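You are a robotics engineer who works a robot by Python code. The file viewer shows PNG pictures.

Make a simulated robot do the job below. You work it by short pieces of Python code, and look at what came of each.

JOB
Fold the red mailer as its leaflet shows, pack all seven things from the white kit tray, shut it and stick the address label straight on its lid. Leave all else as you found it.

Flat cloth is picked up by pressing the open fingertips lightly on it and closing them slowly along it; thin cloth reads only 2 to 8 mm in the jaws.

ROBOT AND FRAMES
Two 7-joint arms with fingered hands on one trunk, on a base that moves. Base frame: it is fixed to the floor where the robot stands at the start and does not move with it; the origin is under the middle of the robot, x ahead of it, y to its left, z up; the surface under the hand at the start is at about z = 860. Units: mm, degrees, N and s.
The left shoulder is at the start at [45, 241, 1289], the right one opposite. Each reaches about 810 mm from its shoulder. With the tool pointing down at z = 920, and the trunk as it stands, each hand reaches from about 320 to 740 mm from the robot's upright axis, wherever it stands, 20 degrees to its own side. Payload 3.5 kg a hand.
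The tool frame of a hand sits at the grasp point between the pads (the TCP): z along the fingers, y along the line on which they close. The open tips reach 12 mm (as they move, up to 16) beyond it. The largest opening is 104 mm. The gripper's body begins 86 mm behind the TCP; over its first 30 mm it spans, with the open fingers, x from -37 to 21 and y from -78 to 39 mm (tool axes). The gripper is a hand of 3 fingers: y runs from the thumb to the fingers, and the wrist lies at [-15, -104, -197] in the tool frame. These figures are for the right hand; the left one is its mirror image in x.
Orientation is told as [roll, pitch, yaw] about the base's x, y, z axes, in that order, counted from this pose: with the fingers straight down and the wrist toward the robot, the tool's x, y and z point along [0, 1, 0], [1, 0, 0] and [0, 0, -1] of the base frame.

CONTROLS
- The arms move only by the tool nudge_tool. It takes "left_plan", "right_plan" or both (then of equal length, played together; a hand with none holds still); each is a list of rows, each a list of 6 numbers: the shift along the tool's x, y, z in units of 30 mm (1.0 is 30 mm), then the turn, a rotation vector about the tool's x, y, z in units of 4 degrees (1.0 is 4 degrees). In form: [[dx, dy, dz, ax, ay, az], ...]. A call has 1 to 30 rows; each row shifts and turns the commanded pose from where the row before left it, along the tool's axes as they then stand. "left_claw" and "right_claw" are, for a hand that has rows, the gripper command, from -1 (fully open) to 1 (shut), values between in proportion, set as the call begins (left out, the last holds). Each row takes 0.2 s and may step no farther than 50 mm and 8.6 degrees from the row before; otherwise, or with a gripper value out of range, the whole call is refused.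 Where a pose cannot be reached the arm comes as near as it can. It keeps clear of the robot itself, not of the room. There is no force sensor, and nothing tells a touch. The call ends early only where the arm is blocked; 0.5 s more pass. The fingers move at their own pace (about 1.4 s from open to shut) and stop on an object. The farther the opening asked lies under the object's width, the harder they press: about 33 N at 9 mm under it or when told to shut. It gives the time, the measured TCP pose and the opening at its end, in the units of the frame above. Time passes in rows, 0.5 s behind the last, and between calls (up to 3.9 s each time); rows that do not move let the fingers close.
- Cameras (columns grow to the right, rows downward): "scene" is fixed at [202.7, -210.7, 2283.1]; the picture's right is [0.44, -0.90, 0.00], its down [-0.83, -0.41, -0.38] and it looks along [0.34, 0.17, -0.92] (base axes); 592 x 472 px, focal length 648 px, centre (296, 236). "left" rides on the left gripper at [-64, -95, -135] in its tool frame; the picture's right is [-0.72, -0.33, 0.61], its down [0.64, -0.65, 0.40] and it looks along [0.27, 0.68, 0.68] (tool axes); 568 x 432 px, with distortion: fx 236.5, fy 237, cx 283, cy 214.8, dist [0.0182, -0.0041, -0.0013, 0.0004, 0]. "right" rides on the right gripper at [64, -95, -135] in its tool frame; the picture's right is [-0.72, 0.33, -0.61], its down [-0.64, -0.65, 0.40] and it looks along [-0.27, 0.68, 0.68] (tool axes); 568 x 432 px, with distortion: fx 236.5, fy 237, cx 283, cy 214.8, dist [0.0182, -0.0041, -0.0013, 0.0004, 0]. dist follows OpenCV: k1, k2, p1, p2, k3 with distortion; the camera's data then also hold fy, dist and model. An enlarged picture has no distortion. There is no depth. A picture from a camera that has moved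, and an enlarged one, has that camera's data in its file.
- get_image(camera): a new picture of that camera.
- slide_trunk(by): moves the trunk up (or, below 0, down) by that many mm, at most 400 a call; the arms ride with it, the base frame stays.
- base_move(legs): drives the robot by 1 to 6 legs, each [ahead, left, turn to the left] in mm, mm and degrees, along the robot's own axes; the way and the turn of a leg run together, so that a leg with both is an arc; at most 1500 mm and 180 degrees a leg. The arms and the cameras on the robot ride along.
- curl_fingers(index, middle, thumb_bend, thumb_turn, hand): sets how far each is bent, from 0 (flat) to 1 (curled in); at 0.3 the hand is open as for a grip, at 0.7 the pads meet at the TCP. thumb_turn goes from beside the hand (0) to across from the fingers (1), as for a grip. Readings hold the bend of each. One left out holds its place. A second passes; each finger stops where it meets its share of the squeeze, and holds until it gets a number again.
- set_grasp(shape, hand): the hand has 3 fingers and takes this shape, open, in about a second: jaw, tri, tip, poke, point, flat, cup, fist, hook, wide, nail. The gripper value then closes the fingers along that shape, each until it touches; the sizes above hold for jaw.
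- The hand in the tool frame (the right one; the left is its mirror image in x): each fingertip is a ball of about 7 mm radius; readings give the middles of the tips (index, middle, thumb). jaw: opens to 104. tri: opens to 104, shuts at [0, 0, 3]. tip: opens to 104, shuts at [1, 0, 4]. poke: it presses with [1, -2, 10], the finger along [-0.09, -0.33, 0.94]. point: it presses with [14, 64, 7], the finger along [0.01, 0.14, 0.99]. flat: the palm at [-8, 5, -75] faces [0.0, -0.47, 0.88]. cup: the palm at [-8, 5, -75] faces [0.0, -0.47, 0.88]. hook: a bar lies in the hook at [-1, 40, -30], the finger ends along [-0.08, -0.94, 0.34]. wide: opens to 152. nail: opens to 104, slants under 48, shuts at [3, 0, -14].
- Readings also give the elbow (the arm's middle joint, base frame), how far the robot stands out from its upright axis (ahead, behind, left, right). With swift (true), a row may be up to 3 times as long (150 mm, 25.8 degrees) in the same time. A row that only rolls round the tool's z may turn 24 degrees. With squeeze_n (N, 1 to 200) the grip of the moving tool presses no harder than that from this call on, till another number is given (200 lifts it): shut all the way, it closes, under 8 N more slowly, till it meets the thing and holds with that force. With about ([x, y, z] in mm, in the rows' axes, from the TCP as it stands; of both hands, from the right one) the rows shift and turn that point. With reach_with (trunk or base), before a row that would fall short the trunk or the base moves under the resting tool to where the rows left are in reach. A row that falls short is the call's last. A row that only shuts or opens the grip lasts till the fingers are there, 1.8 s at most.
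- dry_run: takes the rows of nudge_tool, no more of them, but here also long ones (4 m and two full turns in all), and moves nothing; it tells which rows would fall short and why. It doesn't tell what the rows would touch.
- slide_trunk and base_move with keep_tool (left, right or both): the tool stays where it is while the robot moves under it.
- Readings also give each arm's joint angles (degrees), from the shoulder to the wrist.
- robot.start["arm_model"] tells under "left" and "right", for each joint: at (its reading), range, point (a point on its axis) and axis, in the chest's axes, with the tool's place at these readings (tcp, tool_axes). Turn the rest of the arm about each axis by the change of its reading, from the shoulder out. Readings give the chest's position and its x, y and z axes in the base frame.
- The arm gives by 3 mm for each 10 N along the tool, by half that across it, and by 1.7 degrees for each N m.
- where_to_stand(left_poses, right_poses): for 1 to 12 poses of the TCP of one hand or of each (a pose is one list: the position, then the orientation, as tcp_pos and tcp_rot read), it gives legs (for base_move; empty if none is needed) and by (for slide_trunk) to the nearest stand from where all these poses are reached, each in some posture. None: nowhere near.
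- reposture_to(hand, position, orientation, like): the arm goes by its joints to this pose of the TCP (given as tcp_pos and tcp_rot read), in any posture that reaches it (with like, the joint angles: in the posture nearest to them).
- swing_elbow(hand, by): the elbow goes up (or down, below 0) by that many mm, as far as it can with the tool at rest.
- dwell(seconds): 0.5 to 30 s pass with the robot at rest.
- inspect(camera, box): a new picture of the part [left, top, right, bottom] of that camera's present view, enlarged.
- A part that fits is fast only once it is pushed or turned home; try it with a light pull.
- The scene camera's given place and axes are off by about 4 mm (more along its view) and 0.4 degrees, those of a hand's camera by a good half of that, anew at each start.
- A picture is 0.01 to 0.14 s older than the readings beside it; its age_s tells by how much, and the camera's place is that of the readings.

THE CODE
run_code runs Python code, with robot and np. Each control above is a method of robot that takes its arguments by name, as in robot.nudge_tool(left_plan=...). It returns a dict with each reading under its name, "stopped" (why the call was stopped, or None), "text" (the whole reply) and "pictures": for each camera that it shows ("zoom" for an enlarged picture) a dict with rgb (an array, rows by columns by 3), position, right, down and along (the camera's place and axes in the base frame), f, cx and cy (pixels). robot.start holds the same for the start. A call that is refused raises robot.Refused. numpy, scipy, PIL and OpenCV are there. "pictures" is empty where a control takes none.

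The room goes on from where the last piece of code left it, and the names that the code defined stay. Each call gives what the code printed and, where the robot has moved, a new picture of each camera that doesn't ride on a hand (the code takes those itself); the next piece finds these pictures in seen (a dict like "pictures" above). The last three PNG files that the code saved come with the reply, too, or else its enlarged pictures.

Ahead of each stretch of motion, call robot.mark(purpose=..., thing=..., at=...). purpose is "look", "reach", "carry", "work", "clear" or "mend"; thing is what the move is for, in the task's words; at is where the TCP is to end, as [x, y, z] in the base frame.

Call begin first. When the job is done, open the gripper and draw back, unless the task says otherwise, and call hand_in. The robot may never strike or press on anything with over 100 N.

Request:
begin()

```text
The code runs in /workdir/runs/start0.
t: 0.0
left_tcp_pos: [388.6, 241.7, 1113.0]
left_tcp_rot: [0.0, -0.1, 0.0]
left_grip_width: 103.3
left_shape: jaw
left_bend: [0.3, 0.3, 0.3, 0.97]
left_fingertips: [[-6.3, 58.2, 3.5], [10.7, 59.1, 3.8], [0.3, -58.8, 2.2]]
left_joint angles: [38.7, 43.6, -18.4, 142.8, 45.0, -114.9, 49.3]
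left_elbow: [196.1, 442.0, 1115.8]
right_tcp_pos: [455.7, -123.3, 1067.6]
right_tcp_rot: [-0.1, 0.0, 0.0]
right_grip_width: 103.6
right_shape: jaw
right_bend: [0.3, 0.3, 0.3, 0.97]
right_fingertips: [[6.8, 58.0, 2.5], [-10.2, 58.9, 3.7], [0.0, -58.2, 1.9]]
right_joint angles: [29.8, -9.5, -15.7, 123.9, -13.3, -114.9, 8.2]
right_elbow: [197.7, -179.9, 1036.5]
trunk travel left (down, up): [-384.0, 370.0]
robot x, y, heading: [-1.3, -1.8, -0.0]
stands out: [532.0, 240.0, 514.0, 301.0]
chest position: [25.7, -0.5, 1289.4]
chest axes: [[0.9975, 0.0, -0.07], [0.0, 1.0, 0.0], [0.07, 0.0, 0.9975]]
at 0 s; pictures: scene
```

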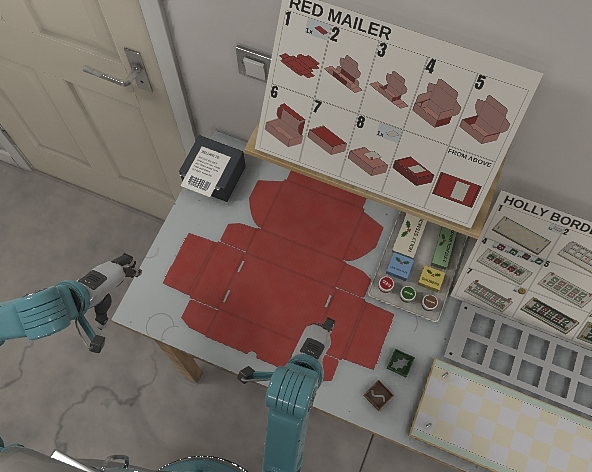

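```python
from PIL import Image
import json
print(robot.start.keys())
print(robot.start['arm_model'])
def zoom(cam, box, name):
    r=robot.inspect(camera=cam, box=box)
    p=r['pictures']['zoom']
    Image.fromarray(p['rgb']).save(name)
    print(name,p['rgb'].shape,{k:v for k,v in p.items() if k!='rgb'})
    return p
z1=zoom('scene',[255,0,405,120],'z1.png')
z2=zoom('scene',[390,30,550,160],'z2.png')
z3=zoom('scene',[255,85,405,205],'z3.png')
```

```text
dict_keys(['stopped', 'text', 't', 'left_tcp_pos', 'left_tcp_rot', 'left_grip_width', 'left_shape', 'left_bend', 'left_fingertips', 'left_joint angles', 'left_elbow', 'right_tcp_pos', 'right_tcp_rot', 'right_grip_width', 'right_shape', 'right_bend', 'right_fingertips', 'right_joint angles', 'right_elbow', 'trunk travel left (down, up)', 'robot x, y, heading', 'stands out', 'chest position', 'chest axes', 'pictures', 'arm_model'])
{'left': {'at': [38.7, 43.59, -18.38, 142.77, 44.98, -114.94, 49.27], 'range': [[-66.0, 170.0], [-23.0, 147.0], [-147.0, 147.0], [2.0, 144.0], [-164.0, 164.0], [-115.0, 115.0], [-172.0, 172.0]], 'point': [[20.0, 173.5, 0.0], [20.0, 240.5, 0.0], [61.0, 302.9, -51.1], [181.8, 441.9, -158.3], [224.8, 387.4, -95.5], [257.0, 257.4, 38.2], [293.1, 257.4, -3.3]], 'axis': [[0.0, -1.0, 0.0], [0.7804, 0.0, 0.6253], [-0.4529, -0.6894, 0.5653], [0.163, -0.6874, -0.7078], [-0.1697, 0.6871, -0.7064], [-0.5717, -0.6525, -0.4974], [-0.6563, -0.0001, 0.7545]], 'slides': [False, False, False, False, False, False, False], 'tcp': [375.0, 242.3, -151.2], 'tool_axes': [[-0.0001, 1.0, 0.0], [0.9975, 0.0001, 0.0701], [0.0701, 0.0, -0.9975]]}, 'right': {'at': [29.75, -9.54, -15.75, 123.93, -13.32, -114.88, 8.2], 'range': [[-66.0, 170.0], [-23.0, 147.0], [-147.0, 147.0], [2.0, 144.0], [-164.0, 164.0], [-115.0, 115.0],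 [-172.0, 172.0]], 'point': [[20.0, -173.5, 0.0], [20.0, -240.5, 0.0], [64.3, -225.5, -77.5], [191.0, -182.8, -243.4], [251.5, -163.0, -174.7], [327.5, -138.5, -3.1], [363.6, -138.5, -44.6]], 'axis': [[0.0, -1.0, 0.0], [-0.8682, 0.0, -0.4963], [0.4894, 0.1658, -0.8562], [0.3148, -0.9491, -0.0038], [0.4015, 0.1295, 0.9066], [0.1082, -0.9897, 0.0935], [0.6561, 0.0005, -0.7546]], 'slides': [False, False, False, False, False, False, False], 'tcp': [445.4, -123.3, -192.5], 'tool_axes': [[-0.0006, 1.0, 0.0001], [0.9976, 0.0006, 0.0699], [0.0699, 0.0002, -0.9976]]}}
z1.png (472, 592, 3) {'position': array([ 202.7, -210.7, 2283.1]), 'right': array([ 0.4402, -0.8979,  0.    ]), 'down': array([-0.8294, -0.4066, -0.3831]), 'along': array([ 0.344 ,  0.1686, -0.9237]), 'f': 2550.4, 'cx': 162.3, 'cy': 928.3, 'age_s': 0.105}
z2.png (472, 592, 3) {'position': array([ 202.7, -210.7, 2283.1]), 'right': array([ 0.4402, -0.8979,  0.    ]), 'down': array([-0.8294, -0.4066, -0.3831]), 'along': array([ 0.344 ,  0.1686, -0.9237]), 'f': 2354.2, 'cx': -335.8, 'cy': 747.9, 'age_s': 0.105}
z3.png (472, 592, 3) {'position': array([ 202.7, -210.7, 2283.1]), 'right': array([ 0.4402, -0.8979,  0.    ]), 'down': array([-0.8294, -0.4066, -0.3831]), 'along': array([ 0.344 ,  0.1686, -0.9237]), 'f': 2550.4, 'cx': 162.3, 'cy': 593.9, 'age_s': 0.105}
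at 0 s; pictures: z1.png, z2.png, z3.png
```

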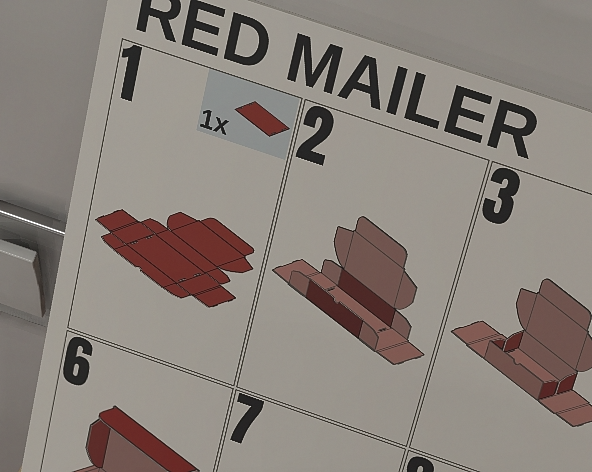

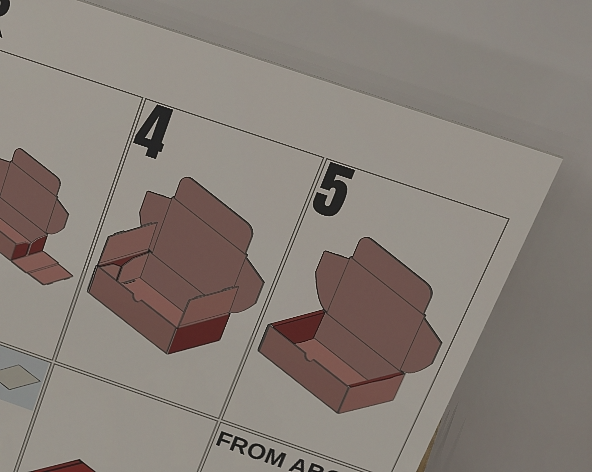

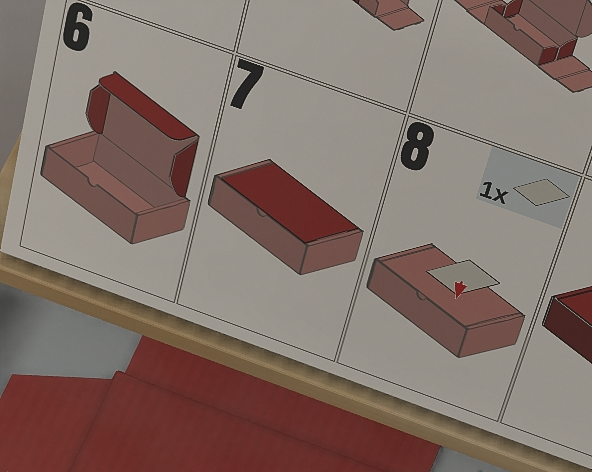

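```python
z1=zoom('scene',[315,35,415,115],'z1.png')
z2=zoom('scene',[405,70,515,150],'z2.png')
z3=zoom('scene',[385,135,505,225],'z3.png')
```

```text
z1.png (472, 592, 3) {'position': array([ 202.7, -210.7, 2283.1]), 'right': array([ 0.4402, -0.8979,  0.    ]), 'down': array([-0.8294, -0.4066, -0.3831]), 'along': array([ 0.344 ,  0.1686, -0.9237]), 'f': 3825.6, 'cx': -111.1, 'cy': 1185.9, 'age_s': 0.105}
z2.png (472, 592, 3) {'position': array([ 202.7, -210.7, 2283.1]), 'right': array([ 0.4402, -0.8979,  0.    ]), 'down': array([-0.8294, -0.4066, -0.3831]), 'along': array([ 0.344 ,  0.1686, -0.9237]), 'f': 3489.6, 'cx': -586.6, 'cy': 914.1, 'age_s': 0.105}
z3.png (472, 592, 3) {'position': array([ 202.7, -210.7, 2283.1]), 'right': array([ 0.4402, -0.8979,  0.    ]), 'down': array([-0.8294, -0.4066, -0.3831]), 'along': array([ 0.344 ,  0.1686, -0.9237]), 'f': 3198.8, 'cx': -439.1, 'cy': 512.3, 'age_s': 0.105}
at 0 s; pictures: z1.png, z2.png, z3.png
```

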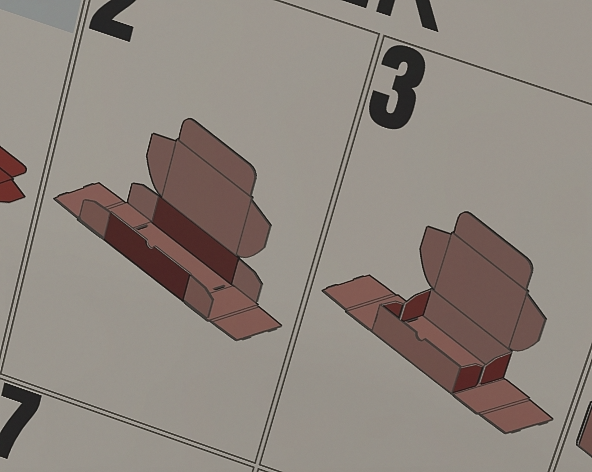

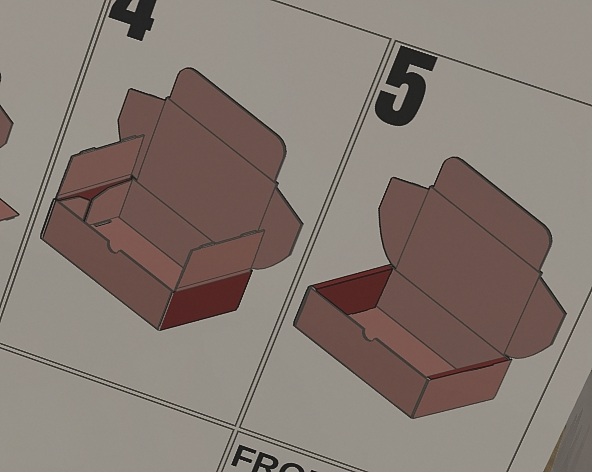

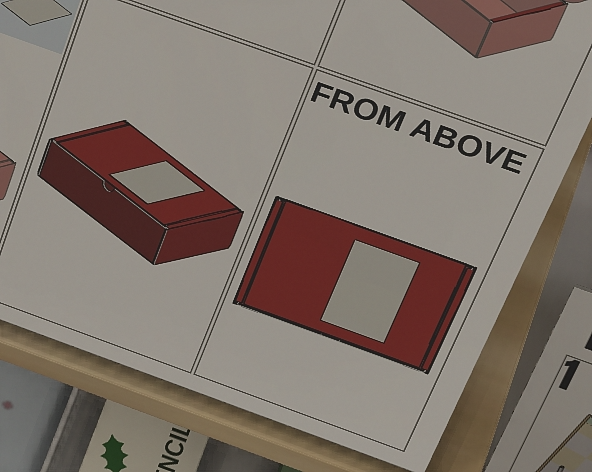

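```python
zm=zoom('scene',[150,160,420,390],'z1.png')
zt=zoom('scene',[355,200,475,330],'z2.png')
zl=zoom('scene',[165,120,265,215],'z3.png')
```

```text
z1.png (472, 592, 3) {'position': array([ 202.7, -210.7, 2283.1]), 'right': array([ 0.4402, -0.8979,  0.    ]), 'down': array([-0.8294, -0.4066, -0.3831]), 'along': array([ 0.344 ,  0.1686, -0.9237]), 'f': 1330.6, 'cx': 318.6, 'cy': 156.0, 'age_s': 0.105}
z2.png (472, 592, 3) {'position': array([ 202.7, -210.7, 2283.1]), 'right': array([ 0.4402, -0.8979,  0.    ]), 'down': array([-0.8294, -0.4066, -0.3831]), 'along': array([ 0.344 ,  0.1686, -0.9237]), 'f': 2354.2, 'cx': -136.1, 'cy': 130.7, 'age_s': 0.105}
z3.png (472, 592, 3) {'position': array([ 202.7, -210.7, 2283.1]), 'right': array([ 0.4402, -0.8979,  0.    ]), 'down': array([-0.8294, -0.4066, -0.3831]), 'along': array([ 0.344 ,  0.1686, -0.9237]), 'f': 3221.5, 'cx': 698.4, 'cy': 576.3, 'age_s': 0.105}
at 0 s; pictures: z1.png, z2.png, z3.png
```

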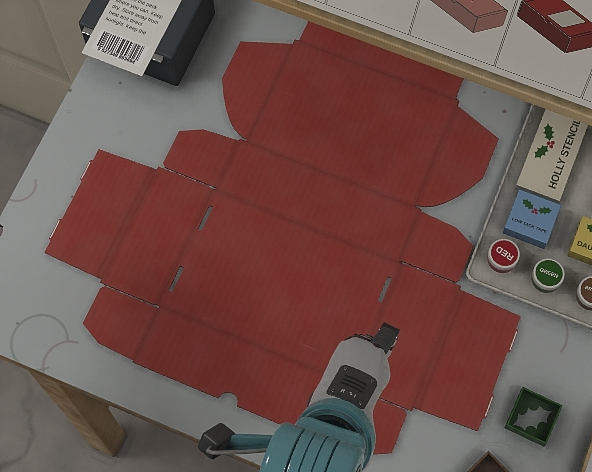

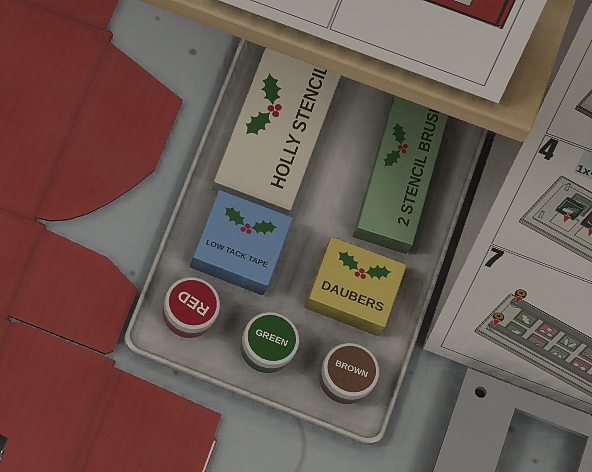

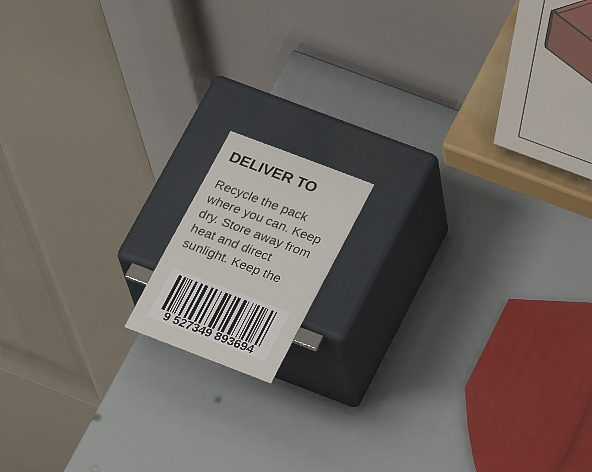

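```python
import cv2
def pic(cam,name=None):
    r=robot.get_image(camera=cam)
    p=r['pictures'][cam]
    if name: Image.fromarray(p['rgb']).save(name)
    return p
pl=pic('left','l.png'); pr=pic('right','r.png')
print({k:v for k,v in pl.items() if k!='rgb'})
def proj(p,P):
    P=np.asarray(P,float); d=P-p['position']
    x=d@p['right']; y=d@p['down']; z=d@p['along']
    x=x/z;y=y/z
    if 'dist' in p and p['dist'] is not None:
        k1,k2,p1,p2,k3=p['dist']; r2=x*x+y*y
        c=1+k1*r2+k2*r2*r2+k3*r2**3
        x,y=x*c+2*p1*x*y+p2*(r2+2*x*x), y*c+p1*(r2+2*y*y)+2*p2*x*y
    return np.stack([p['cx']+p['f']*x,p['cy']+p.get('fy',p['f'])*y],-1)
def ray(p,u,v):
    x=(u-p['cx'])/p['f']; y=(v-p['cy'])/p.get('fy',p['f'])
    if 'dist' in p and p['dist'] is not None:
        K=np.array([[p['f'],0,p['cx']],[0,p.get('fy',p['f']),p['cy']],[0,0,1.]])
        x,y=cv2.undistortPoints(np.array([[[u,v]]],float),K,np.array(p['dist'],float))[0,0]
    d=p['along']+x*p['right']+y*p['down']
    return d/np.linalg.norm(d)
def hit(p,u,v,z=860):
    d=ray(p,u,v); return p['position']+d*(z-p['position'][2])/d[2]
def ortho(p,x0,x1,y0,y1,z=860,s=1.5,name=None,grid=50):
    xs=np.arange(x1,x0,-1/s); ys=np.arange(y1,y0,-1/s)
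    Y,X=np.meshgrid(ys,xs); P=np.stack([X,Y,np.full_like(X,z)],-1)
    uv=proj(p,P).astype(np.float32)
    im=cv2.remap(p['rgb'],uv[...,0],uv[...,1],cv2.INTER_CUBIC)
    if grid:
        im=im.copy()
        for x in range(int(np.ceil(x0/grid))*grid,int(x1)+1,grid):
            v=int(round((x1-x)*s)); cv2.line(im,(0,v),(12,v),(255,255,0),1); cv2.putText(im,str(x),(14,v+4),0,0.4,(255,255,0),1)
        for y in range(int(np.ceil(y0/grid))*grid,int(y1)+1,grid):
            u=int(round((y1-y)*s)); cv2.line(im,(u,0),(u,12),(255,255,0),1); cv2.putText(im,str(y),(u-14,24),0,0.4,(255,255,0),1)
    if name: Image.fromarray(im).save(name)
    return im
ortho(zm,300,950,-450,350,860,1.4,'o.png');
```

```text
{'position': array([ 294.3,  178.8, 1248.1]), 'right': array([-0.3263, -0.7192, -0.6134]), 'down': array([-0.6529,  0.6408, -0.4039]), 'along': array([ 0.6836,  0.2687, -0.6785]), 'f': 236.5, 'cx': 283.0, 'cy': 214.8, 'fy': 237.0, 'dist': array([ 0.0182, -0.0041, -0.0013,  0.0004,  0.    ]), 'model': 'radial', 'age_s': 0.123}
at 0 s; pictures: l.png, r.png, o.png
```

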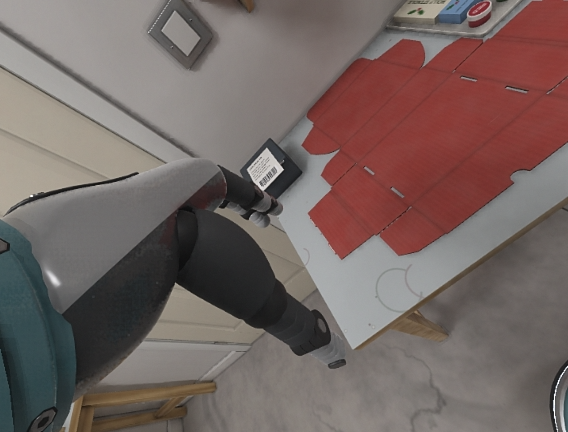

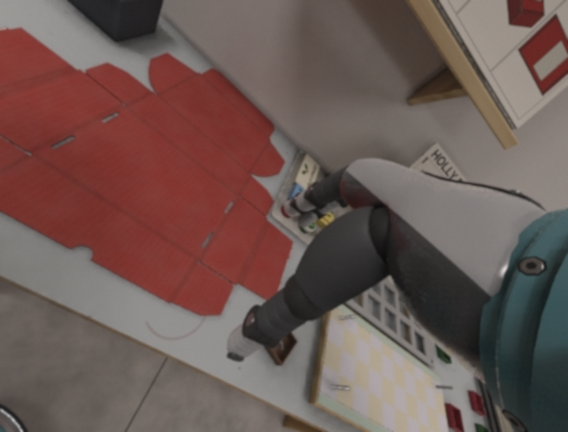

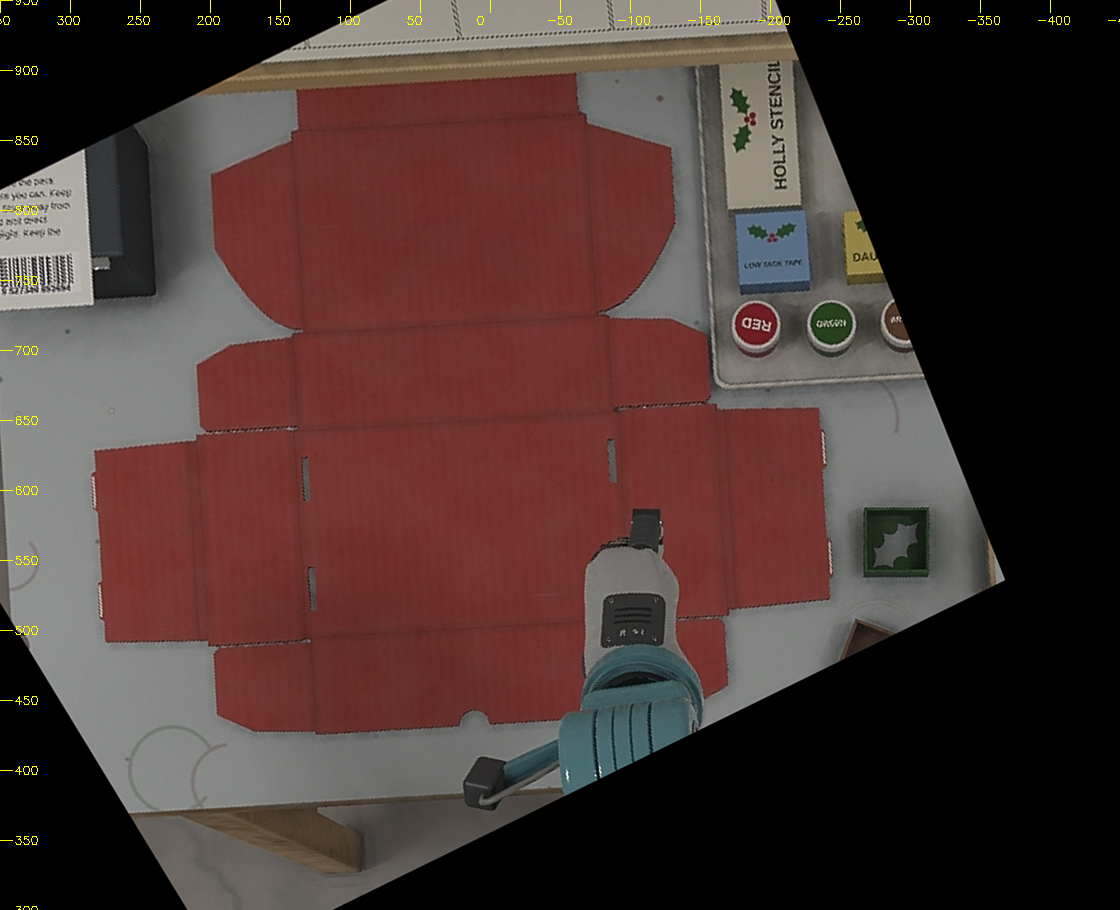

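```python
def zq(cam,box):
    return robot.inspect(camera=cam, box=[int(b) for b in box])['pictures']['zoom']
def ortho_multi(ps,x0,x1,y0,y1,z=860,s=1.5,name=None,grid=50):
    xs=np.arange(x1,x0,-1/s); ys=np.arange(y1,y0,-1/s)
    Y,X=np.meshgrid(ys,xs); P=np.stack([X,Y,np.full_like(X,z)],-1)
    out=np.zeros(X.shape+(3,),np.uint8); best=np.zeros(X.shape)
    for p in ps:
        uv=proj(p,P).astype(np.float32); h,w=p['rgb'].shape[:2]
        m=np.minimum(np.minimum(uv[...,0],w-1-uv[...,0]),np.minimum(uv[...,1],h-1-uv[...,1]))
        im=cv2.remap(p['rgb'],uv[...,0],uv[...,1],cv2.INTER_CUBIC)
        k=m>best; out[k]=im[k]; best[k]=m[k]
    im=out
    if grid:
        for x in range(int(np.ceil(x0/grid))*grid,int(x1)+1,grid):
            v=int(round((x1-x)*s)); cv2.line(im,(0,v),(12,v),(255,255,0),1); cv2.putText(im,str(x),(14,v+4),0,0.4,(255,255,0),1)
        for y in range(int(np.ceil(y0/grid))*grid,int(y1)+1,grid):
            u=int(round((y1-y)*s)); cv2.line(im,(u,0),(u,12),(255,255,0),1); cv2.putText(im,str(y),(u-14,24),0,0.4,(255,255,0),1)
    if name: Image.fromarray(im).save(name)
    return im
tiles0=[zq('scene',[u,v,u+100,v+80]) for u in range(130,450,90) for v in range(120,400,70)]
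im=ortho_multi(tiles0,400,950,-280,320,860,2.4,'o.png')
g=im.astype(float)[...,0]; g=np.clip((g-70)*4,0,255).astype(np.uint8); Image.fromarray(g).save('o2.png')
```

```text
at 0 s; pictures: o.png, o2.png
```

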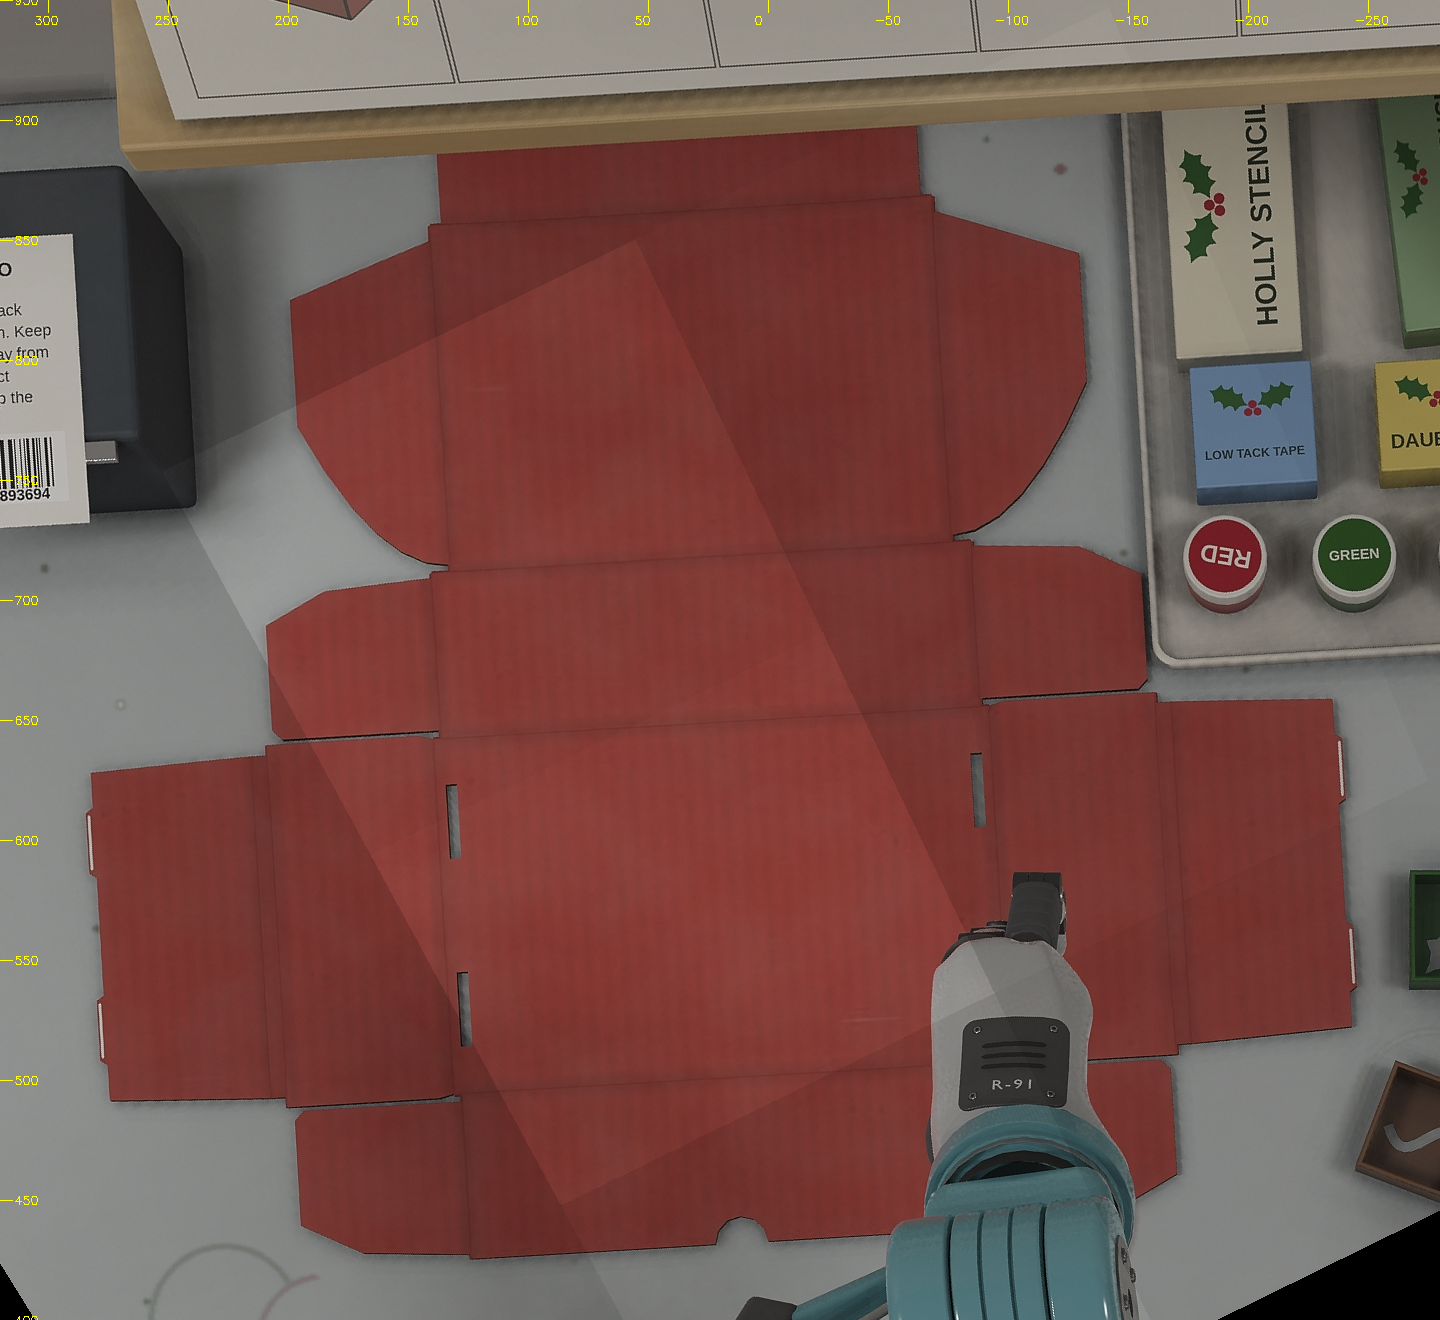

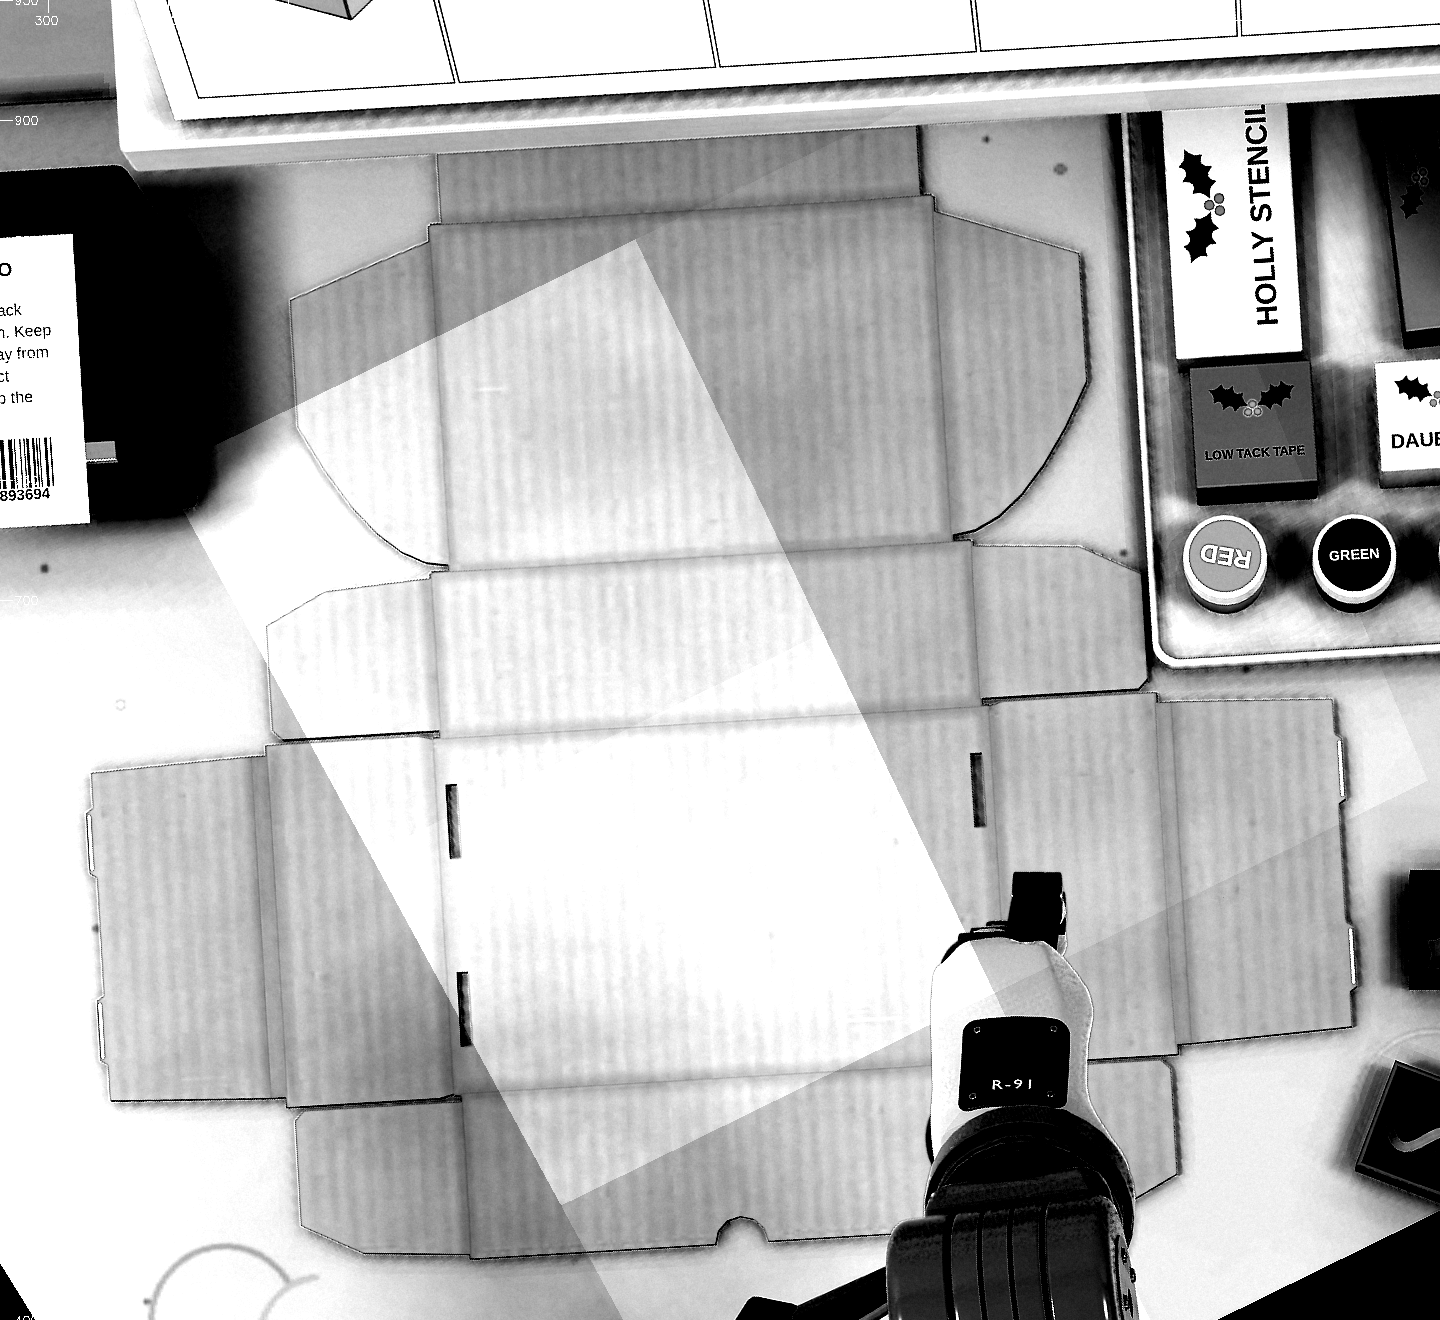

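```python
a=zoom('left',[290,160,440,275],'z1.png')
b=zoom('left',[420,110,568,230],'z2.png')
c=zoom('left',[290,0,480,150],'z3.png')
```

```text
z1.png (434, 568, 3) {'position': array([ 294.3,  178.8, 1248.1]), 'right': array([-0.3263, -0.7192, -0.6134]), 'down': array([-0.6529,  0.6408, -0.4039]), 'along': array([ 0.6836,  0.2687, -0.6785]), 'f': 895.2, 'cx': -24.1, 'cy': 206.5, 'age_s': 0.123}
z2.png (434, 568, 3) {'position': array([ 294.3,  178.8, 1248.1]), 'right': array([-0.3263, -0.7192, -0.6134]), 'down': array([-0.6529,  0.6408, -0.4039]), 'along': array([ 0.6836,  0.2687, -0.6785]), 'f': 864.2, 'cx': -461.4, 'cy': 377.8, 'age_s': 0.123}
z3.png (434, 568, 3) {'position': array([ 294.3,  178.8, 1248.1]), 'right': array([-0.3263, -0.7192, -0.6134]), 'down': array([-0.6529,  0.6408, -0.4039]), 'along': array([ 0.6836,  0.2687, -0.6785]), 'f': 695.9, 'cx': -12.2, 'cy': 621.0, 'age_s': 0.123}
at 0 s; pictures: z1.png, z2.png, z3.png
```

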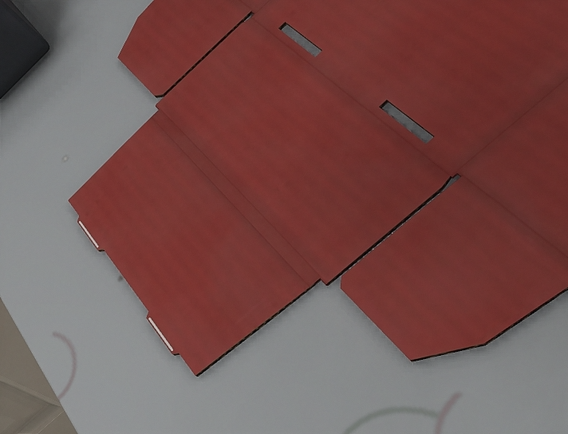

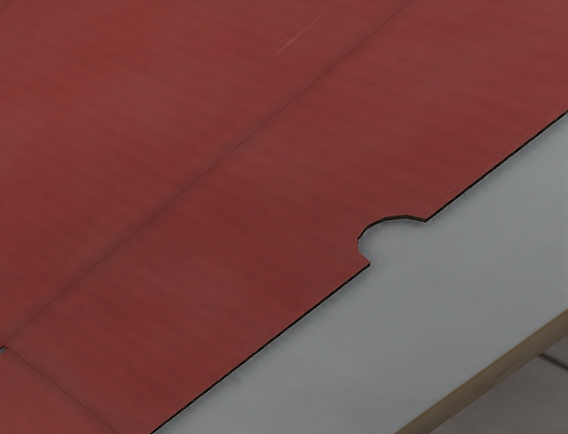

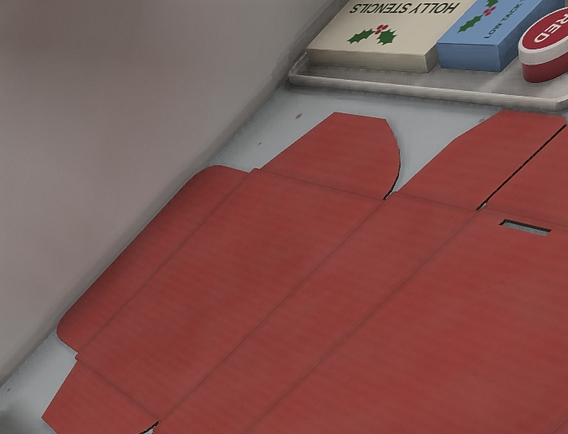

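```python
a2=zoom('right',[130,200,310,340],'z1.png')
b2=zoom('right',[130,40,330,200],'z2.png')
c2=zoom('right',[0,0,170,130],'z3.png')
```

```text
z1.png (434, 568, 3) {'position': array([ 361.2,  -59.1, 1202.6]), 'right': array([ 0.3267, -0.7189,  0.6136]), 'down': array([-0.6534, -0.6409, -0.4029]), 'along': array([ 0.6828, -0.2693, -0.6791]), 'f': 737.0, 'cx': 478.8, 'cy': 45.8, 'age_s': 0.132}
z2.png (434, 568, 3) {'position': array([ 361.2,  -59.1, 1202.6]), 'right': array([ 0.3267, -0.7189,  0.6136]), 'down': array([-0.6534, -0.6409, -0.4029]), 'along': array([ 0.6828, -0.2693, -0.6791]), 'f': 650.2, 'cx': 428.5, 'cy': 473.9, 'age_s': 0.132}
z3.png (434, 568, 3) {'position': array([ 361.2,  -59.1, 1202.6]), 'right': array([ 0.3267, -0.7189,  0.6136]), 'down': array([-0.6534, -0.6409, -0.4029]), 'along': array([ 0.6828, -0.2693, -0.6791]), 'f': 802.2, 'cx': 944.4, 'cy': 714.4, 'age_s': 0.132}
at 0 s; pictures: z1.png, z2.png, z3.png
```

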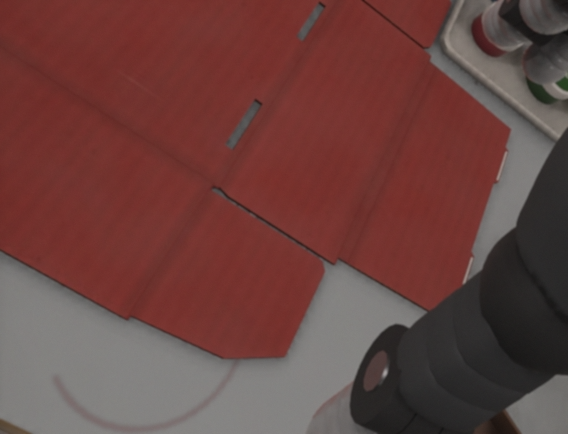

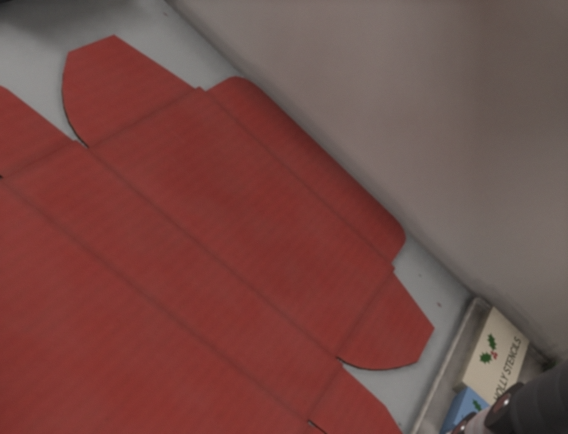

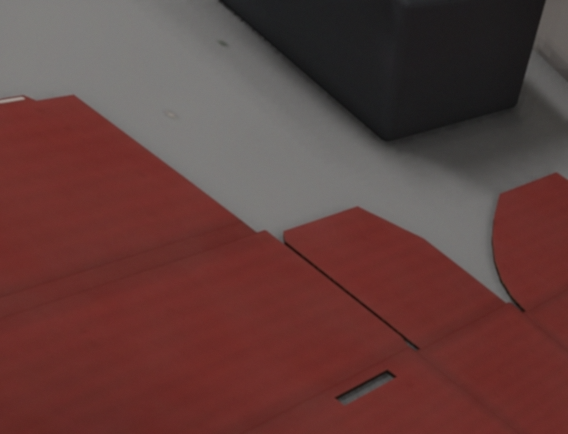

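```python
tl0=[zq('left',[u,v,u+110,v+84]) for u in range(200,500,85) for v in range(0,260,65)]
tr0=[zq('right',[u,v,u+110,v+84]) for u in range(0,300,85) for v in range(0,290,65)]
i1=ortho_multi(tl0,400,950,-280,320,861,2.4,'o.png')
i2=ortho_multi(tr0,400,950,-280,320,861,2.4,'o2.png')
```

```text
at 0 s; pictures: o.png, o2.png
```

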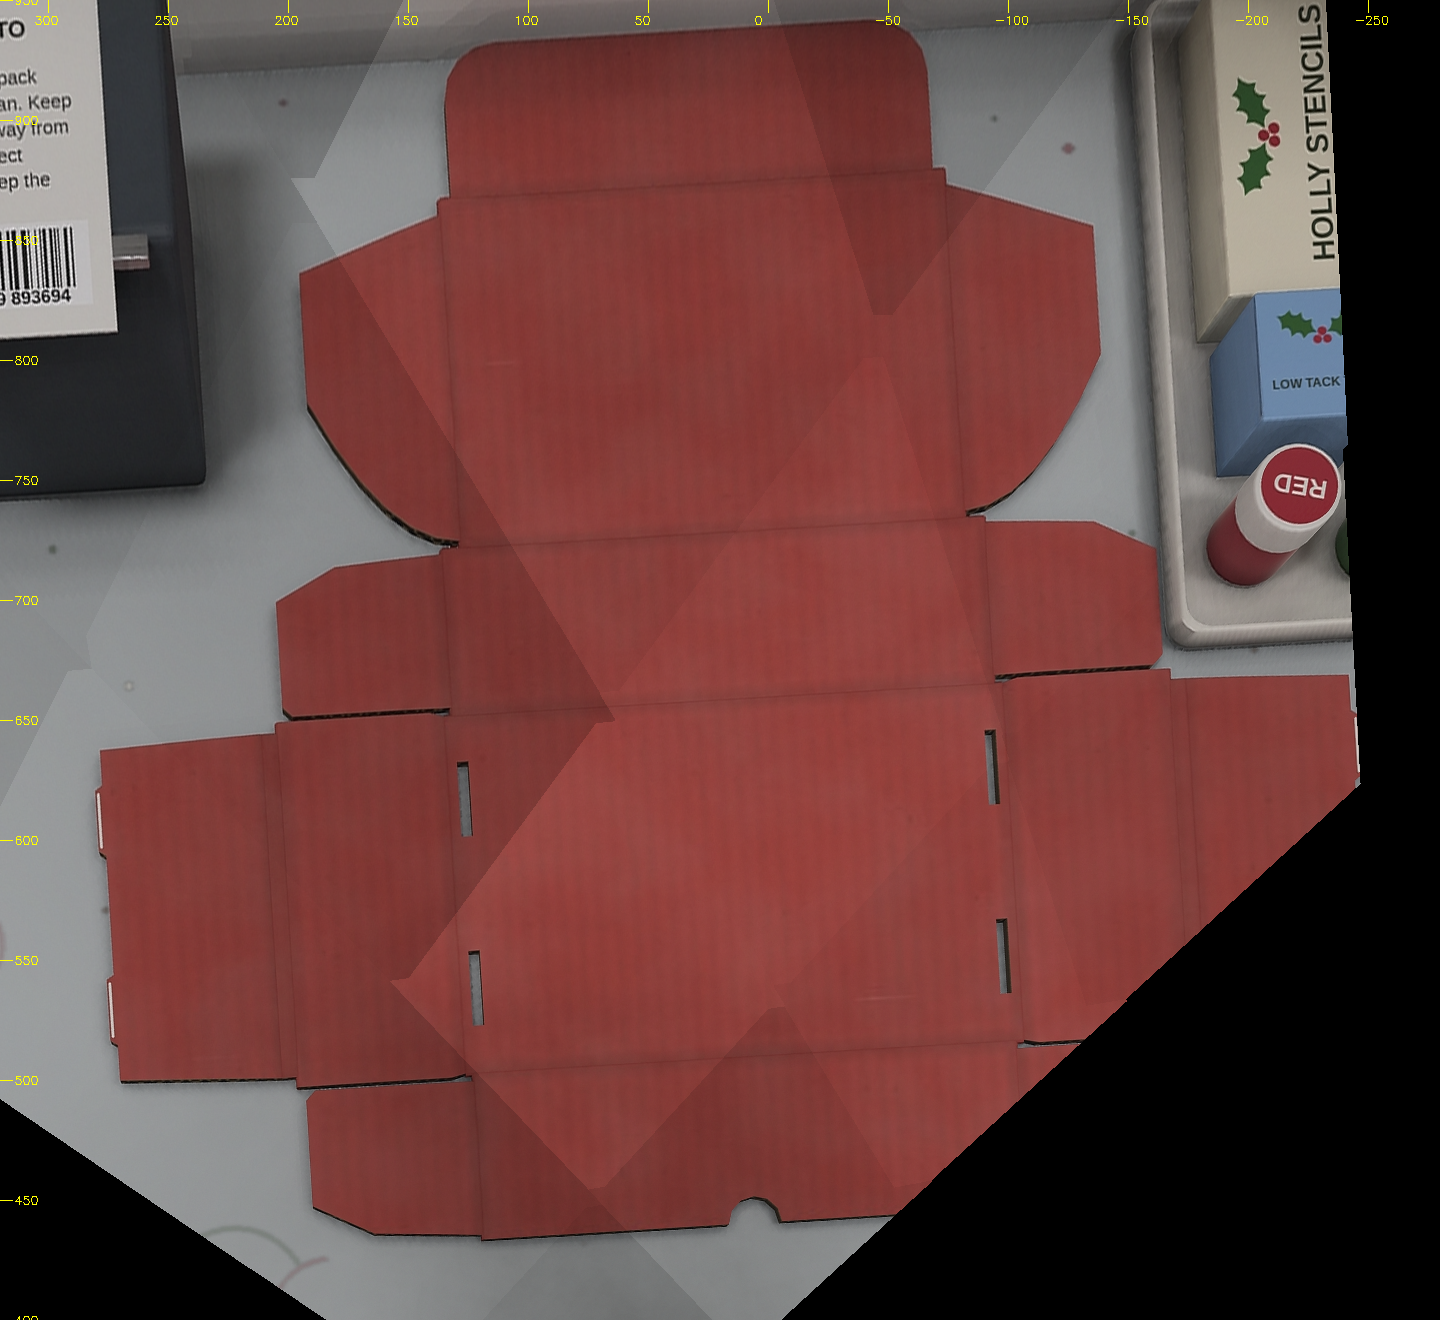

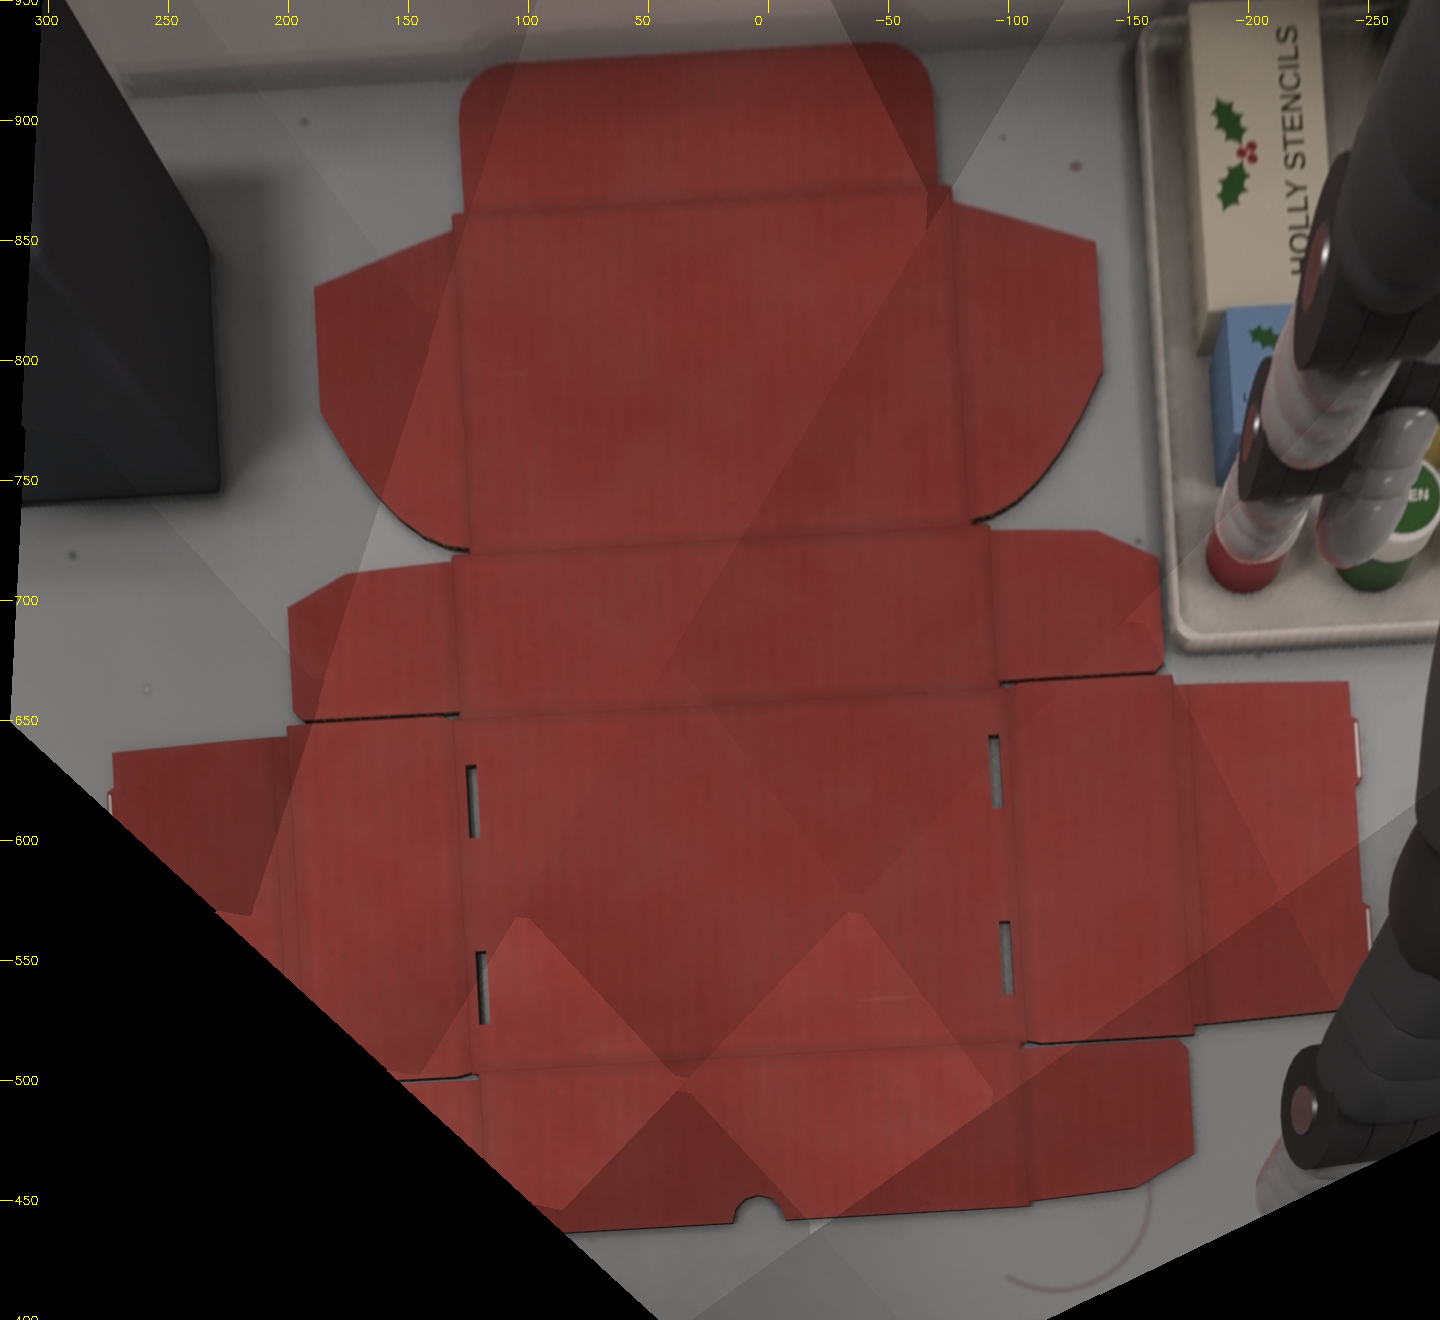

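```python
a=zoom('left',[215,170,305,240],'z1.png')
b=zoom('left',[275,305,365,375],'z2.png')
c=zoom('scene',[60,240,160,360],'z3.png')
```

```text
z1.png (434, 568, 3) {'position': array([ 294.3,  178.8, 1248.1]), 'right': array([-0.3263, -0.7192, -0.6134]), 'down': array([-0.6529,  0.6408, -0.4039]), 'along': array([ 0.6836,  0.2687, -0.6785]), 'f': 1470.7, 'cx': 426.9, 'cy': 277.4, 'age_s': 0.123}
z2.png (434, 568, 3) {'position': array([ 294.3,  178.8, 1248.1]), 'right': array([-0.3263, -0.7192, -0.6134]), 'down': array([-0.6529,  0.6408, -0.4039]), 'along': array([ 0.6836,  0.2687, -0.6785]), 'f': 1479.1, 'cx': 53.6, 'cy': -561.2, 'age_s': 0.123}
z3.png (472, 592, 3) {'position': array([ 202.7, -210.7, 2283.1]), 'right': array([ 0.4402, -0.8979,  0.    ]), 'down': array([-0.8294, -0.4066, -0.3831]), 'along': array([ 0.344 ,  0.1686, -0.9237]), 'f': 2550.4, 'cx': 1027.6, 'cy': -15.7, 'age_s': 0.105}
at 0 s; pictures: z1.png, z2.png, z3.png
```

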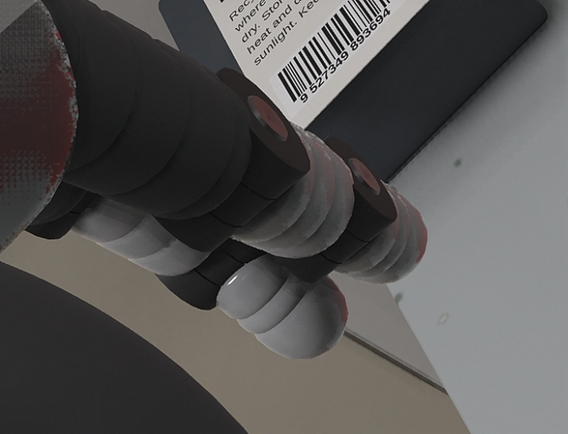

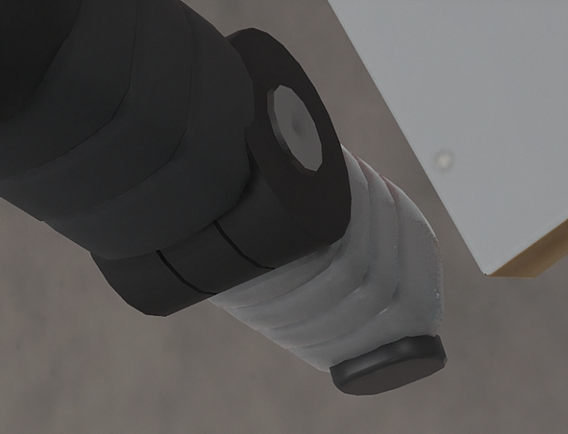

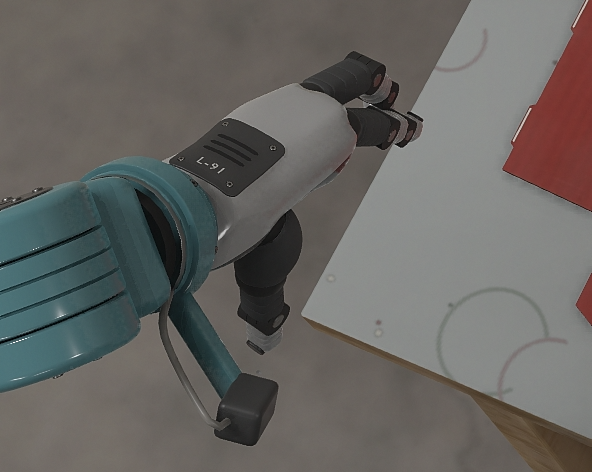

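```python
a=zoom('right',[400,40,568,170],'z1.png')
b=zoom('scene',[440,180,540,260],'z2.png')
c=zoom('left',[380,0,540,70],'z3.png')
```

```text
z1.png (434, 568, 3) {'position': array([ 361.2,  -59.1, 1202.6]), 'right': array([ 0.3267, -0.7189,  0.6136]), 'down': array([-0.6534, -0.6409, -0.4029]), 'along': array([ 0.6828, -0.2693, -0.6791]), 'f': 799.3, 'cx': -383.3, 'cy': 580.7, 'age_s': 0.132}
z2.png (472, 592, 3) {'position': array([ 202.7, -210.7, 2283.1]), 'right': array([ 0.4402, -0.8979,  0.    ]), 'down': array([-0.8294, -0.4066, -0.3831]), 'along': array([ 0.344 ,  0.1686, -0.9237]), 'f': 3825.6, 'cx': -848.6, 'cy': 330.4, 'age_s': 0.105}
z3.png (434, 568, 3) {'position': array([ 294.3,  178.8, 1248.1]), 'right': array([-0.3263, -0.7192, -0.6134]), 'down': array([-0.6529,  0.6408, -0.4039]), 'along': array([ 0.6836,  0.2687, -0.6785]), 'f': 859.2, 'cx': -346.5, 'cy': 781.8, 'age_s': 0.123}
at 0 s; pictures: z1.png, z2.png, z3.png
```

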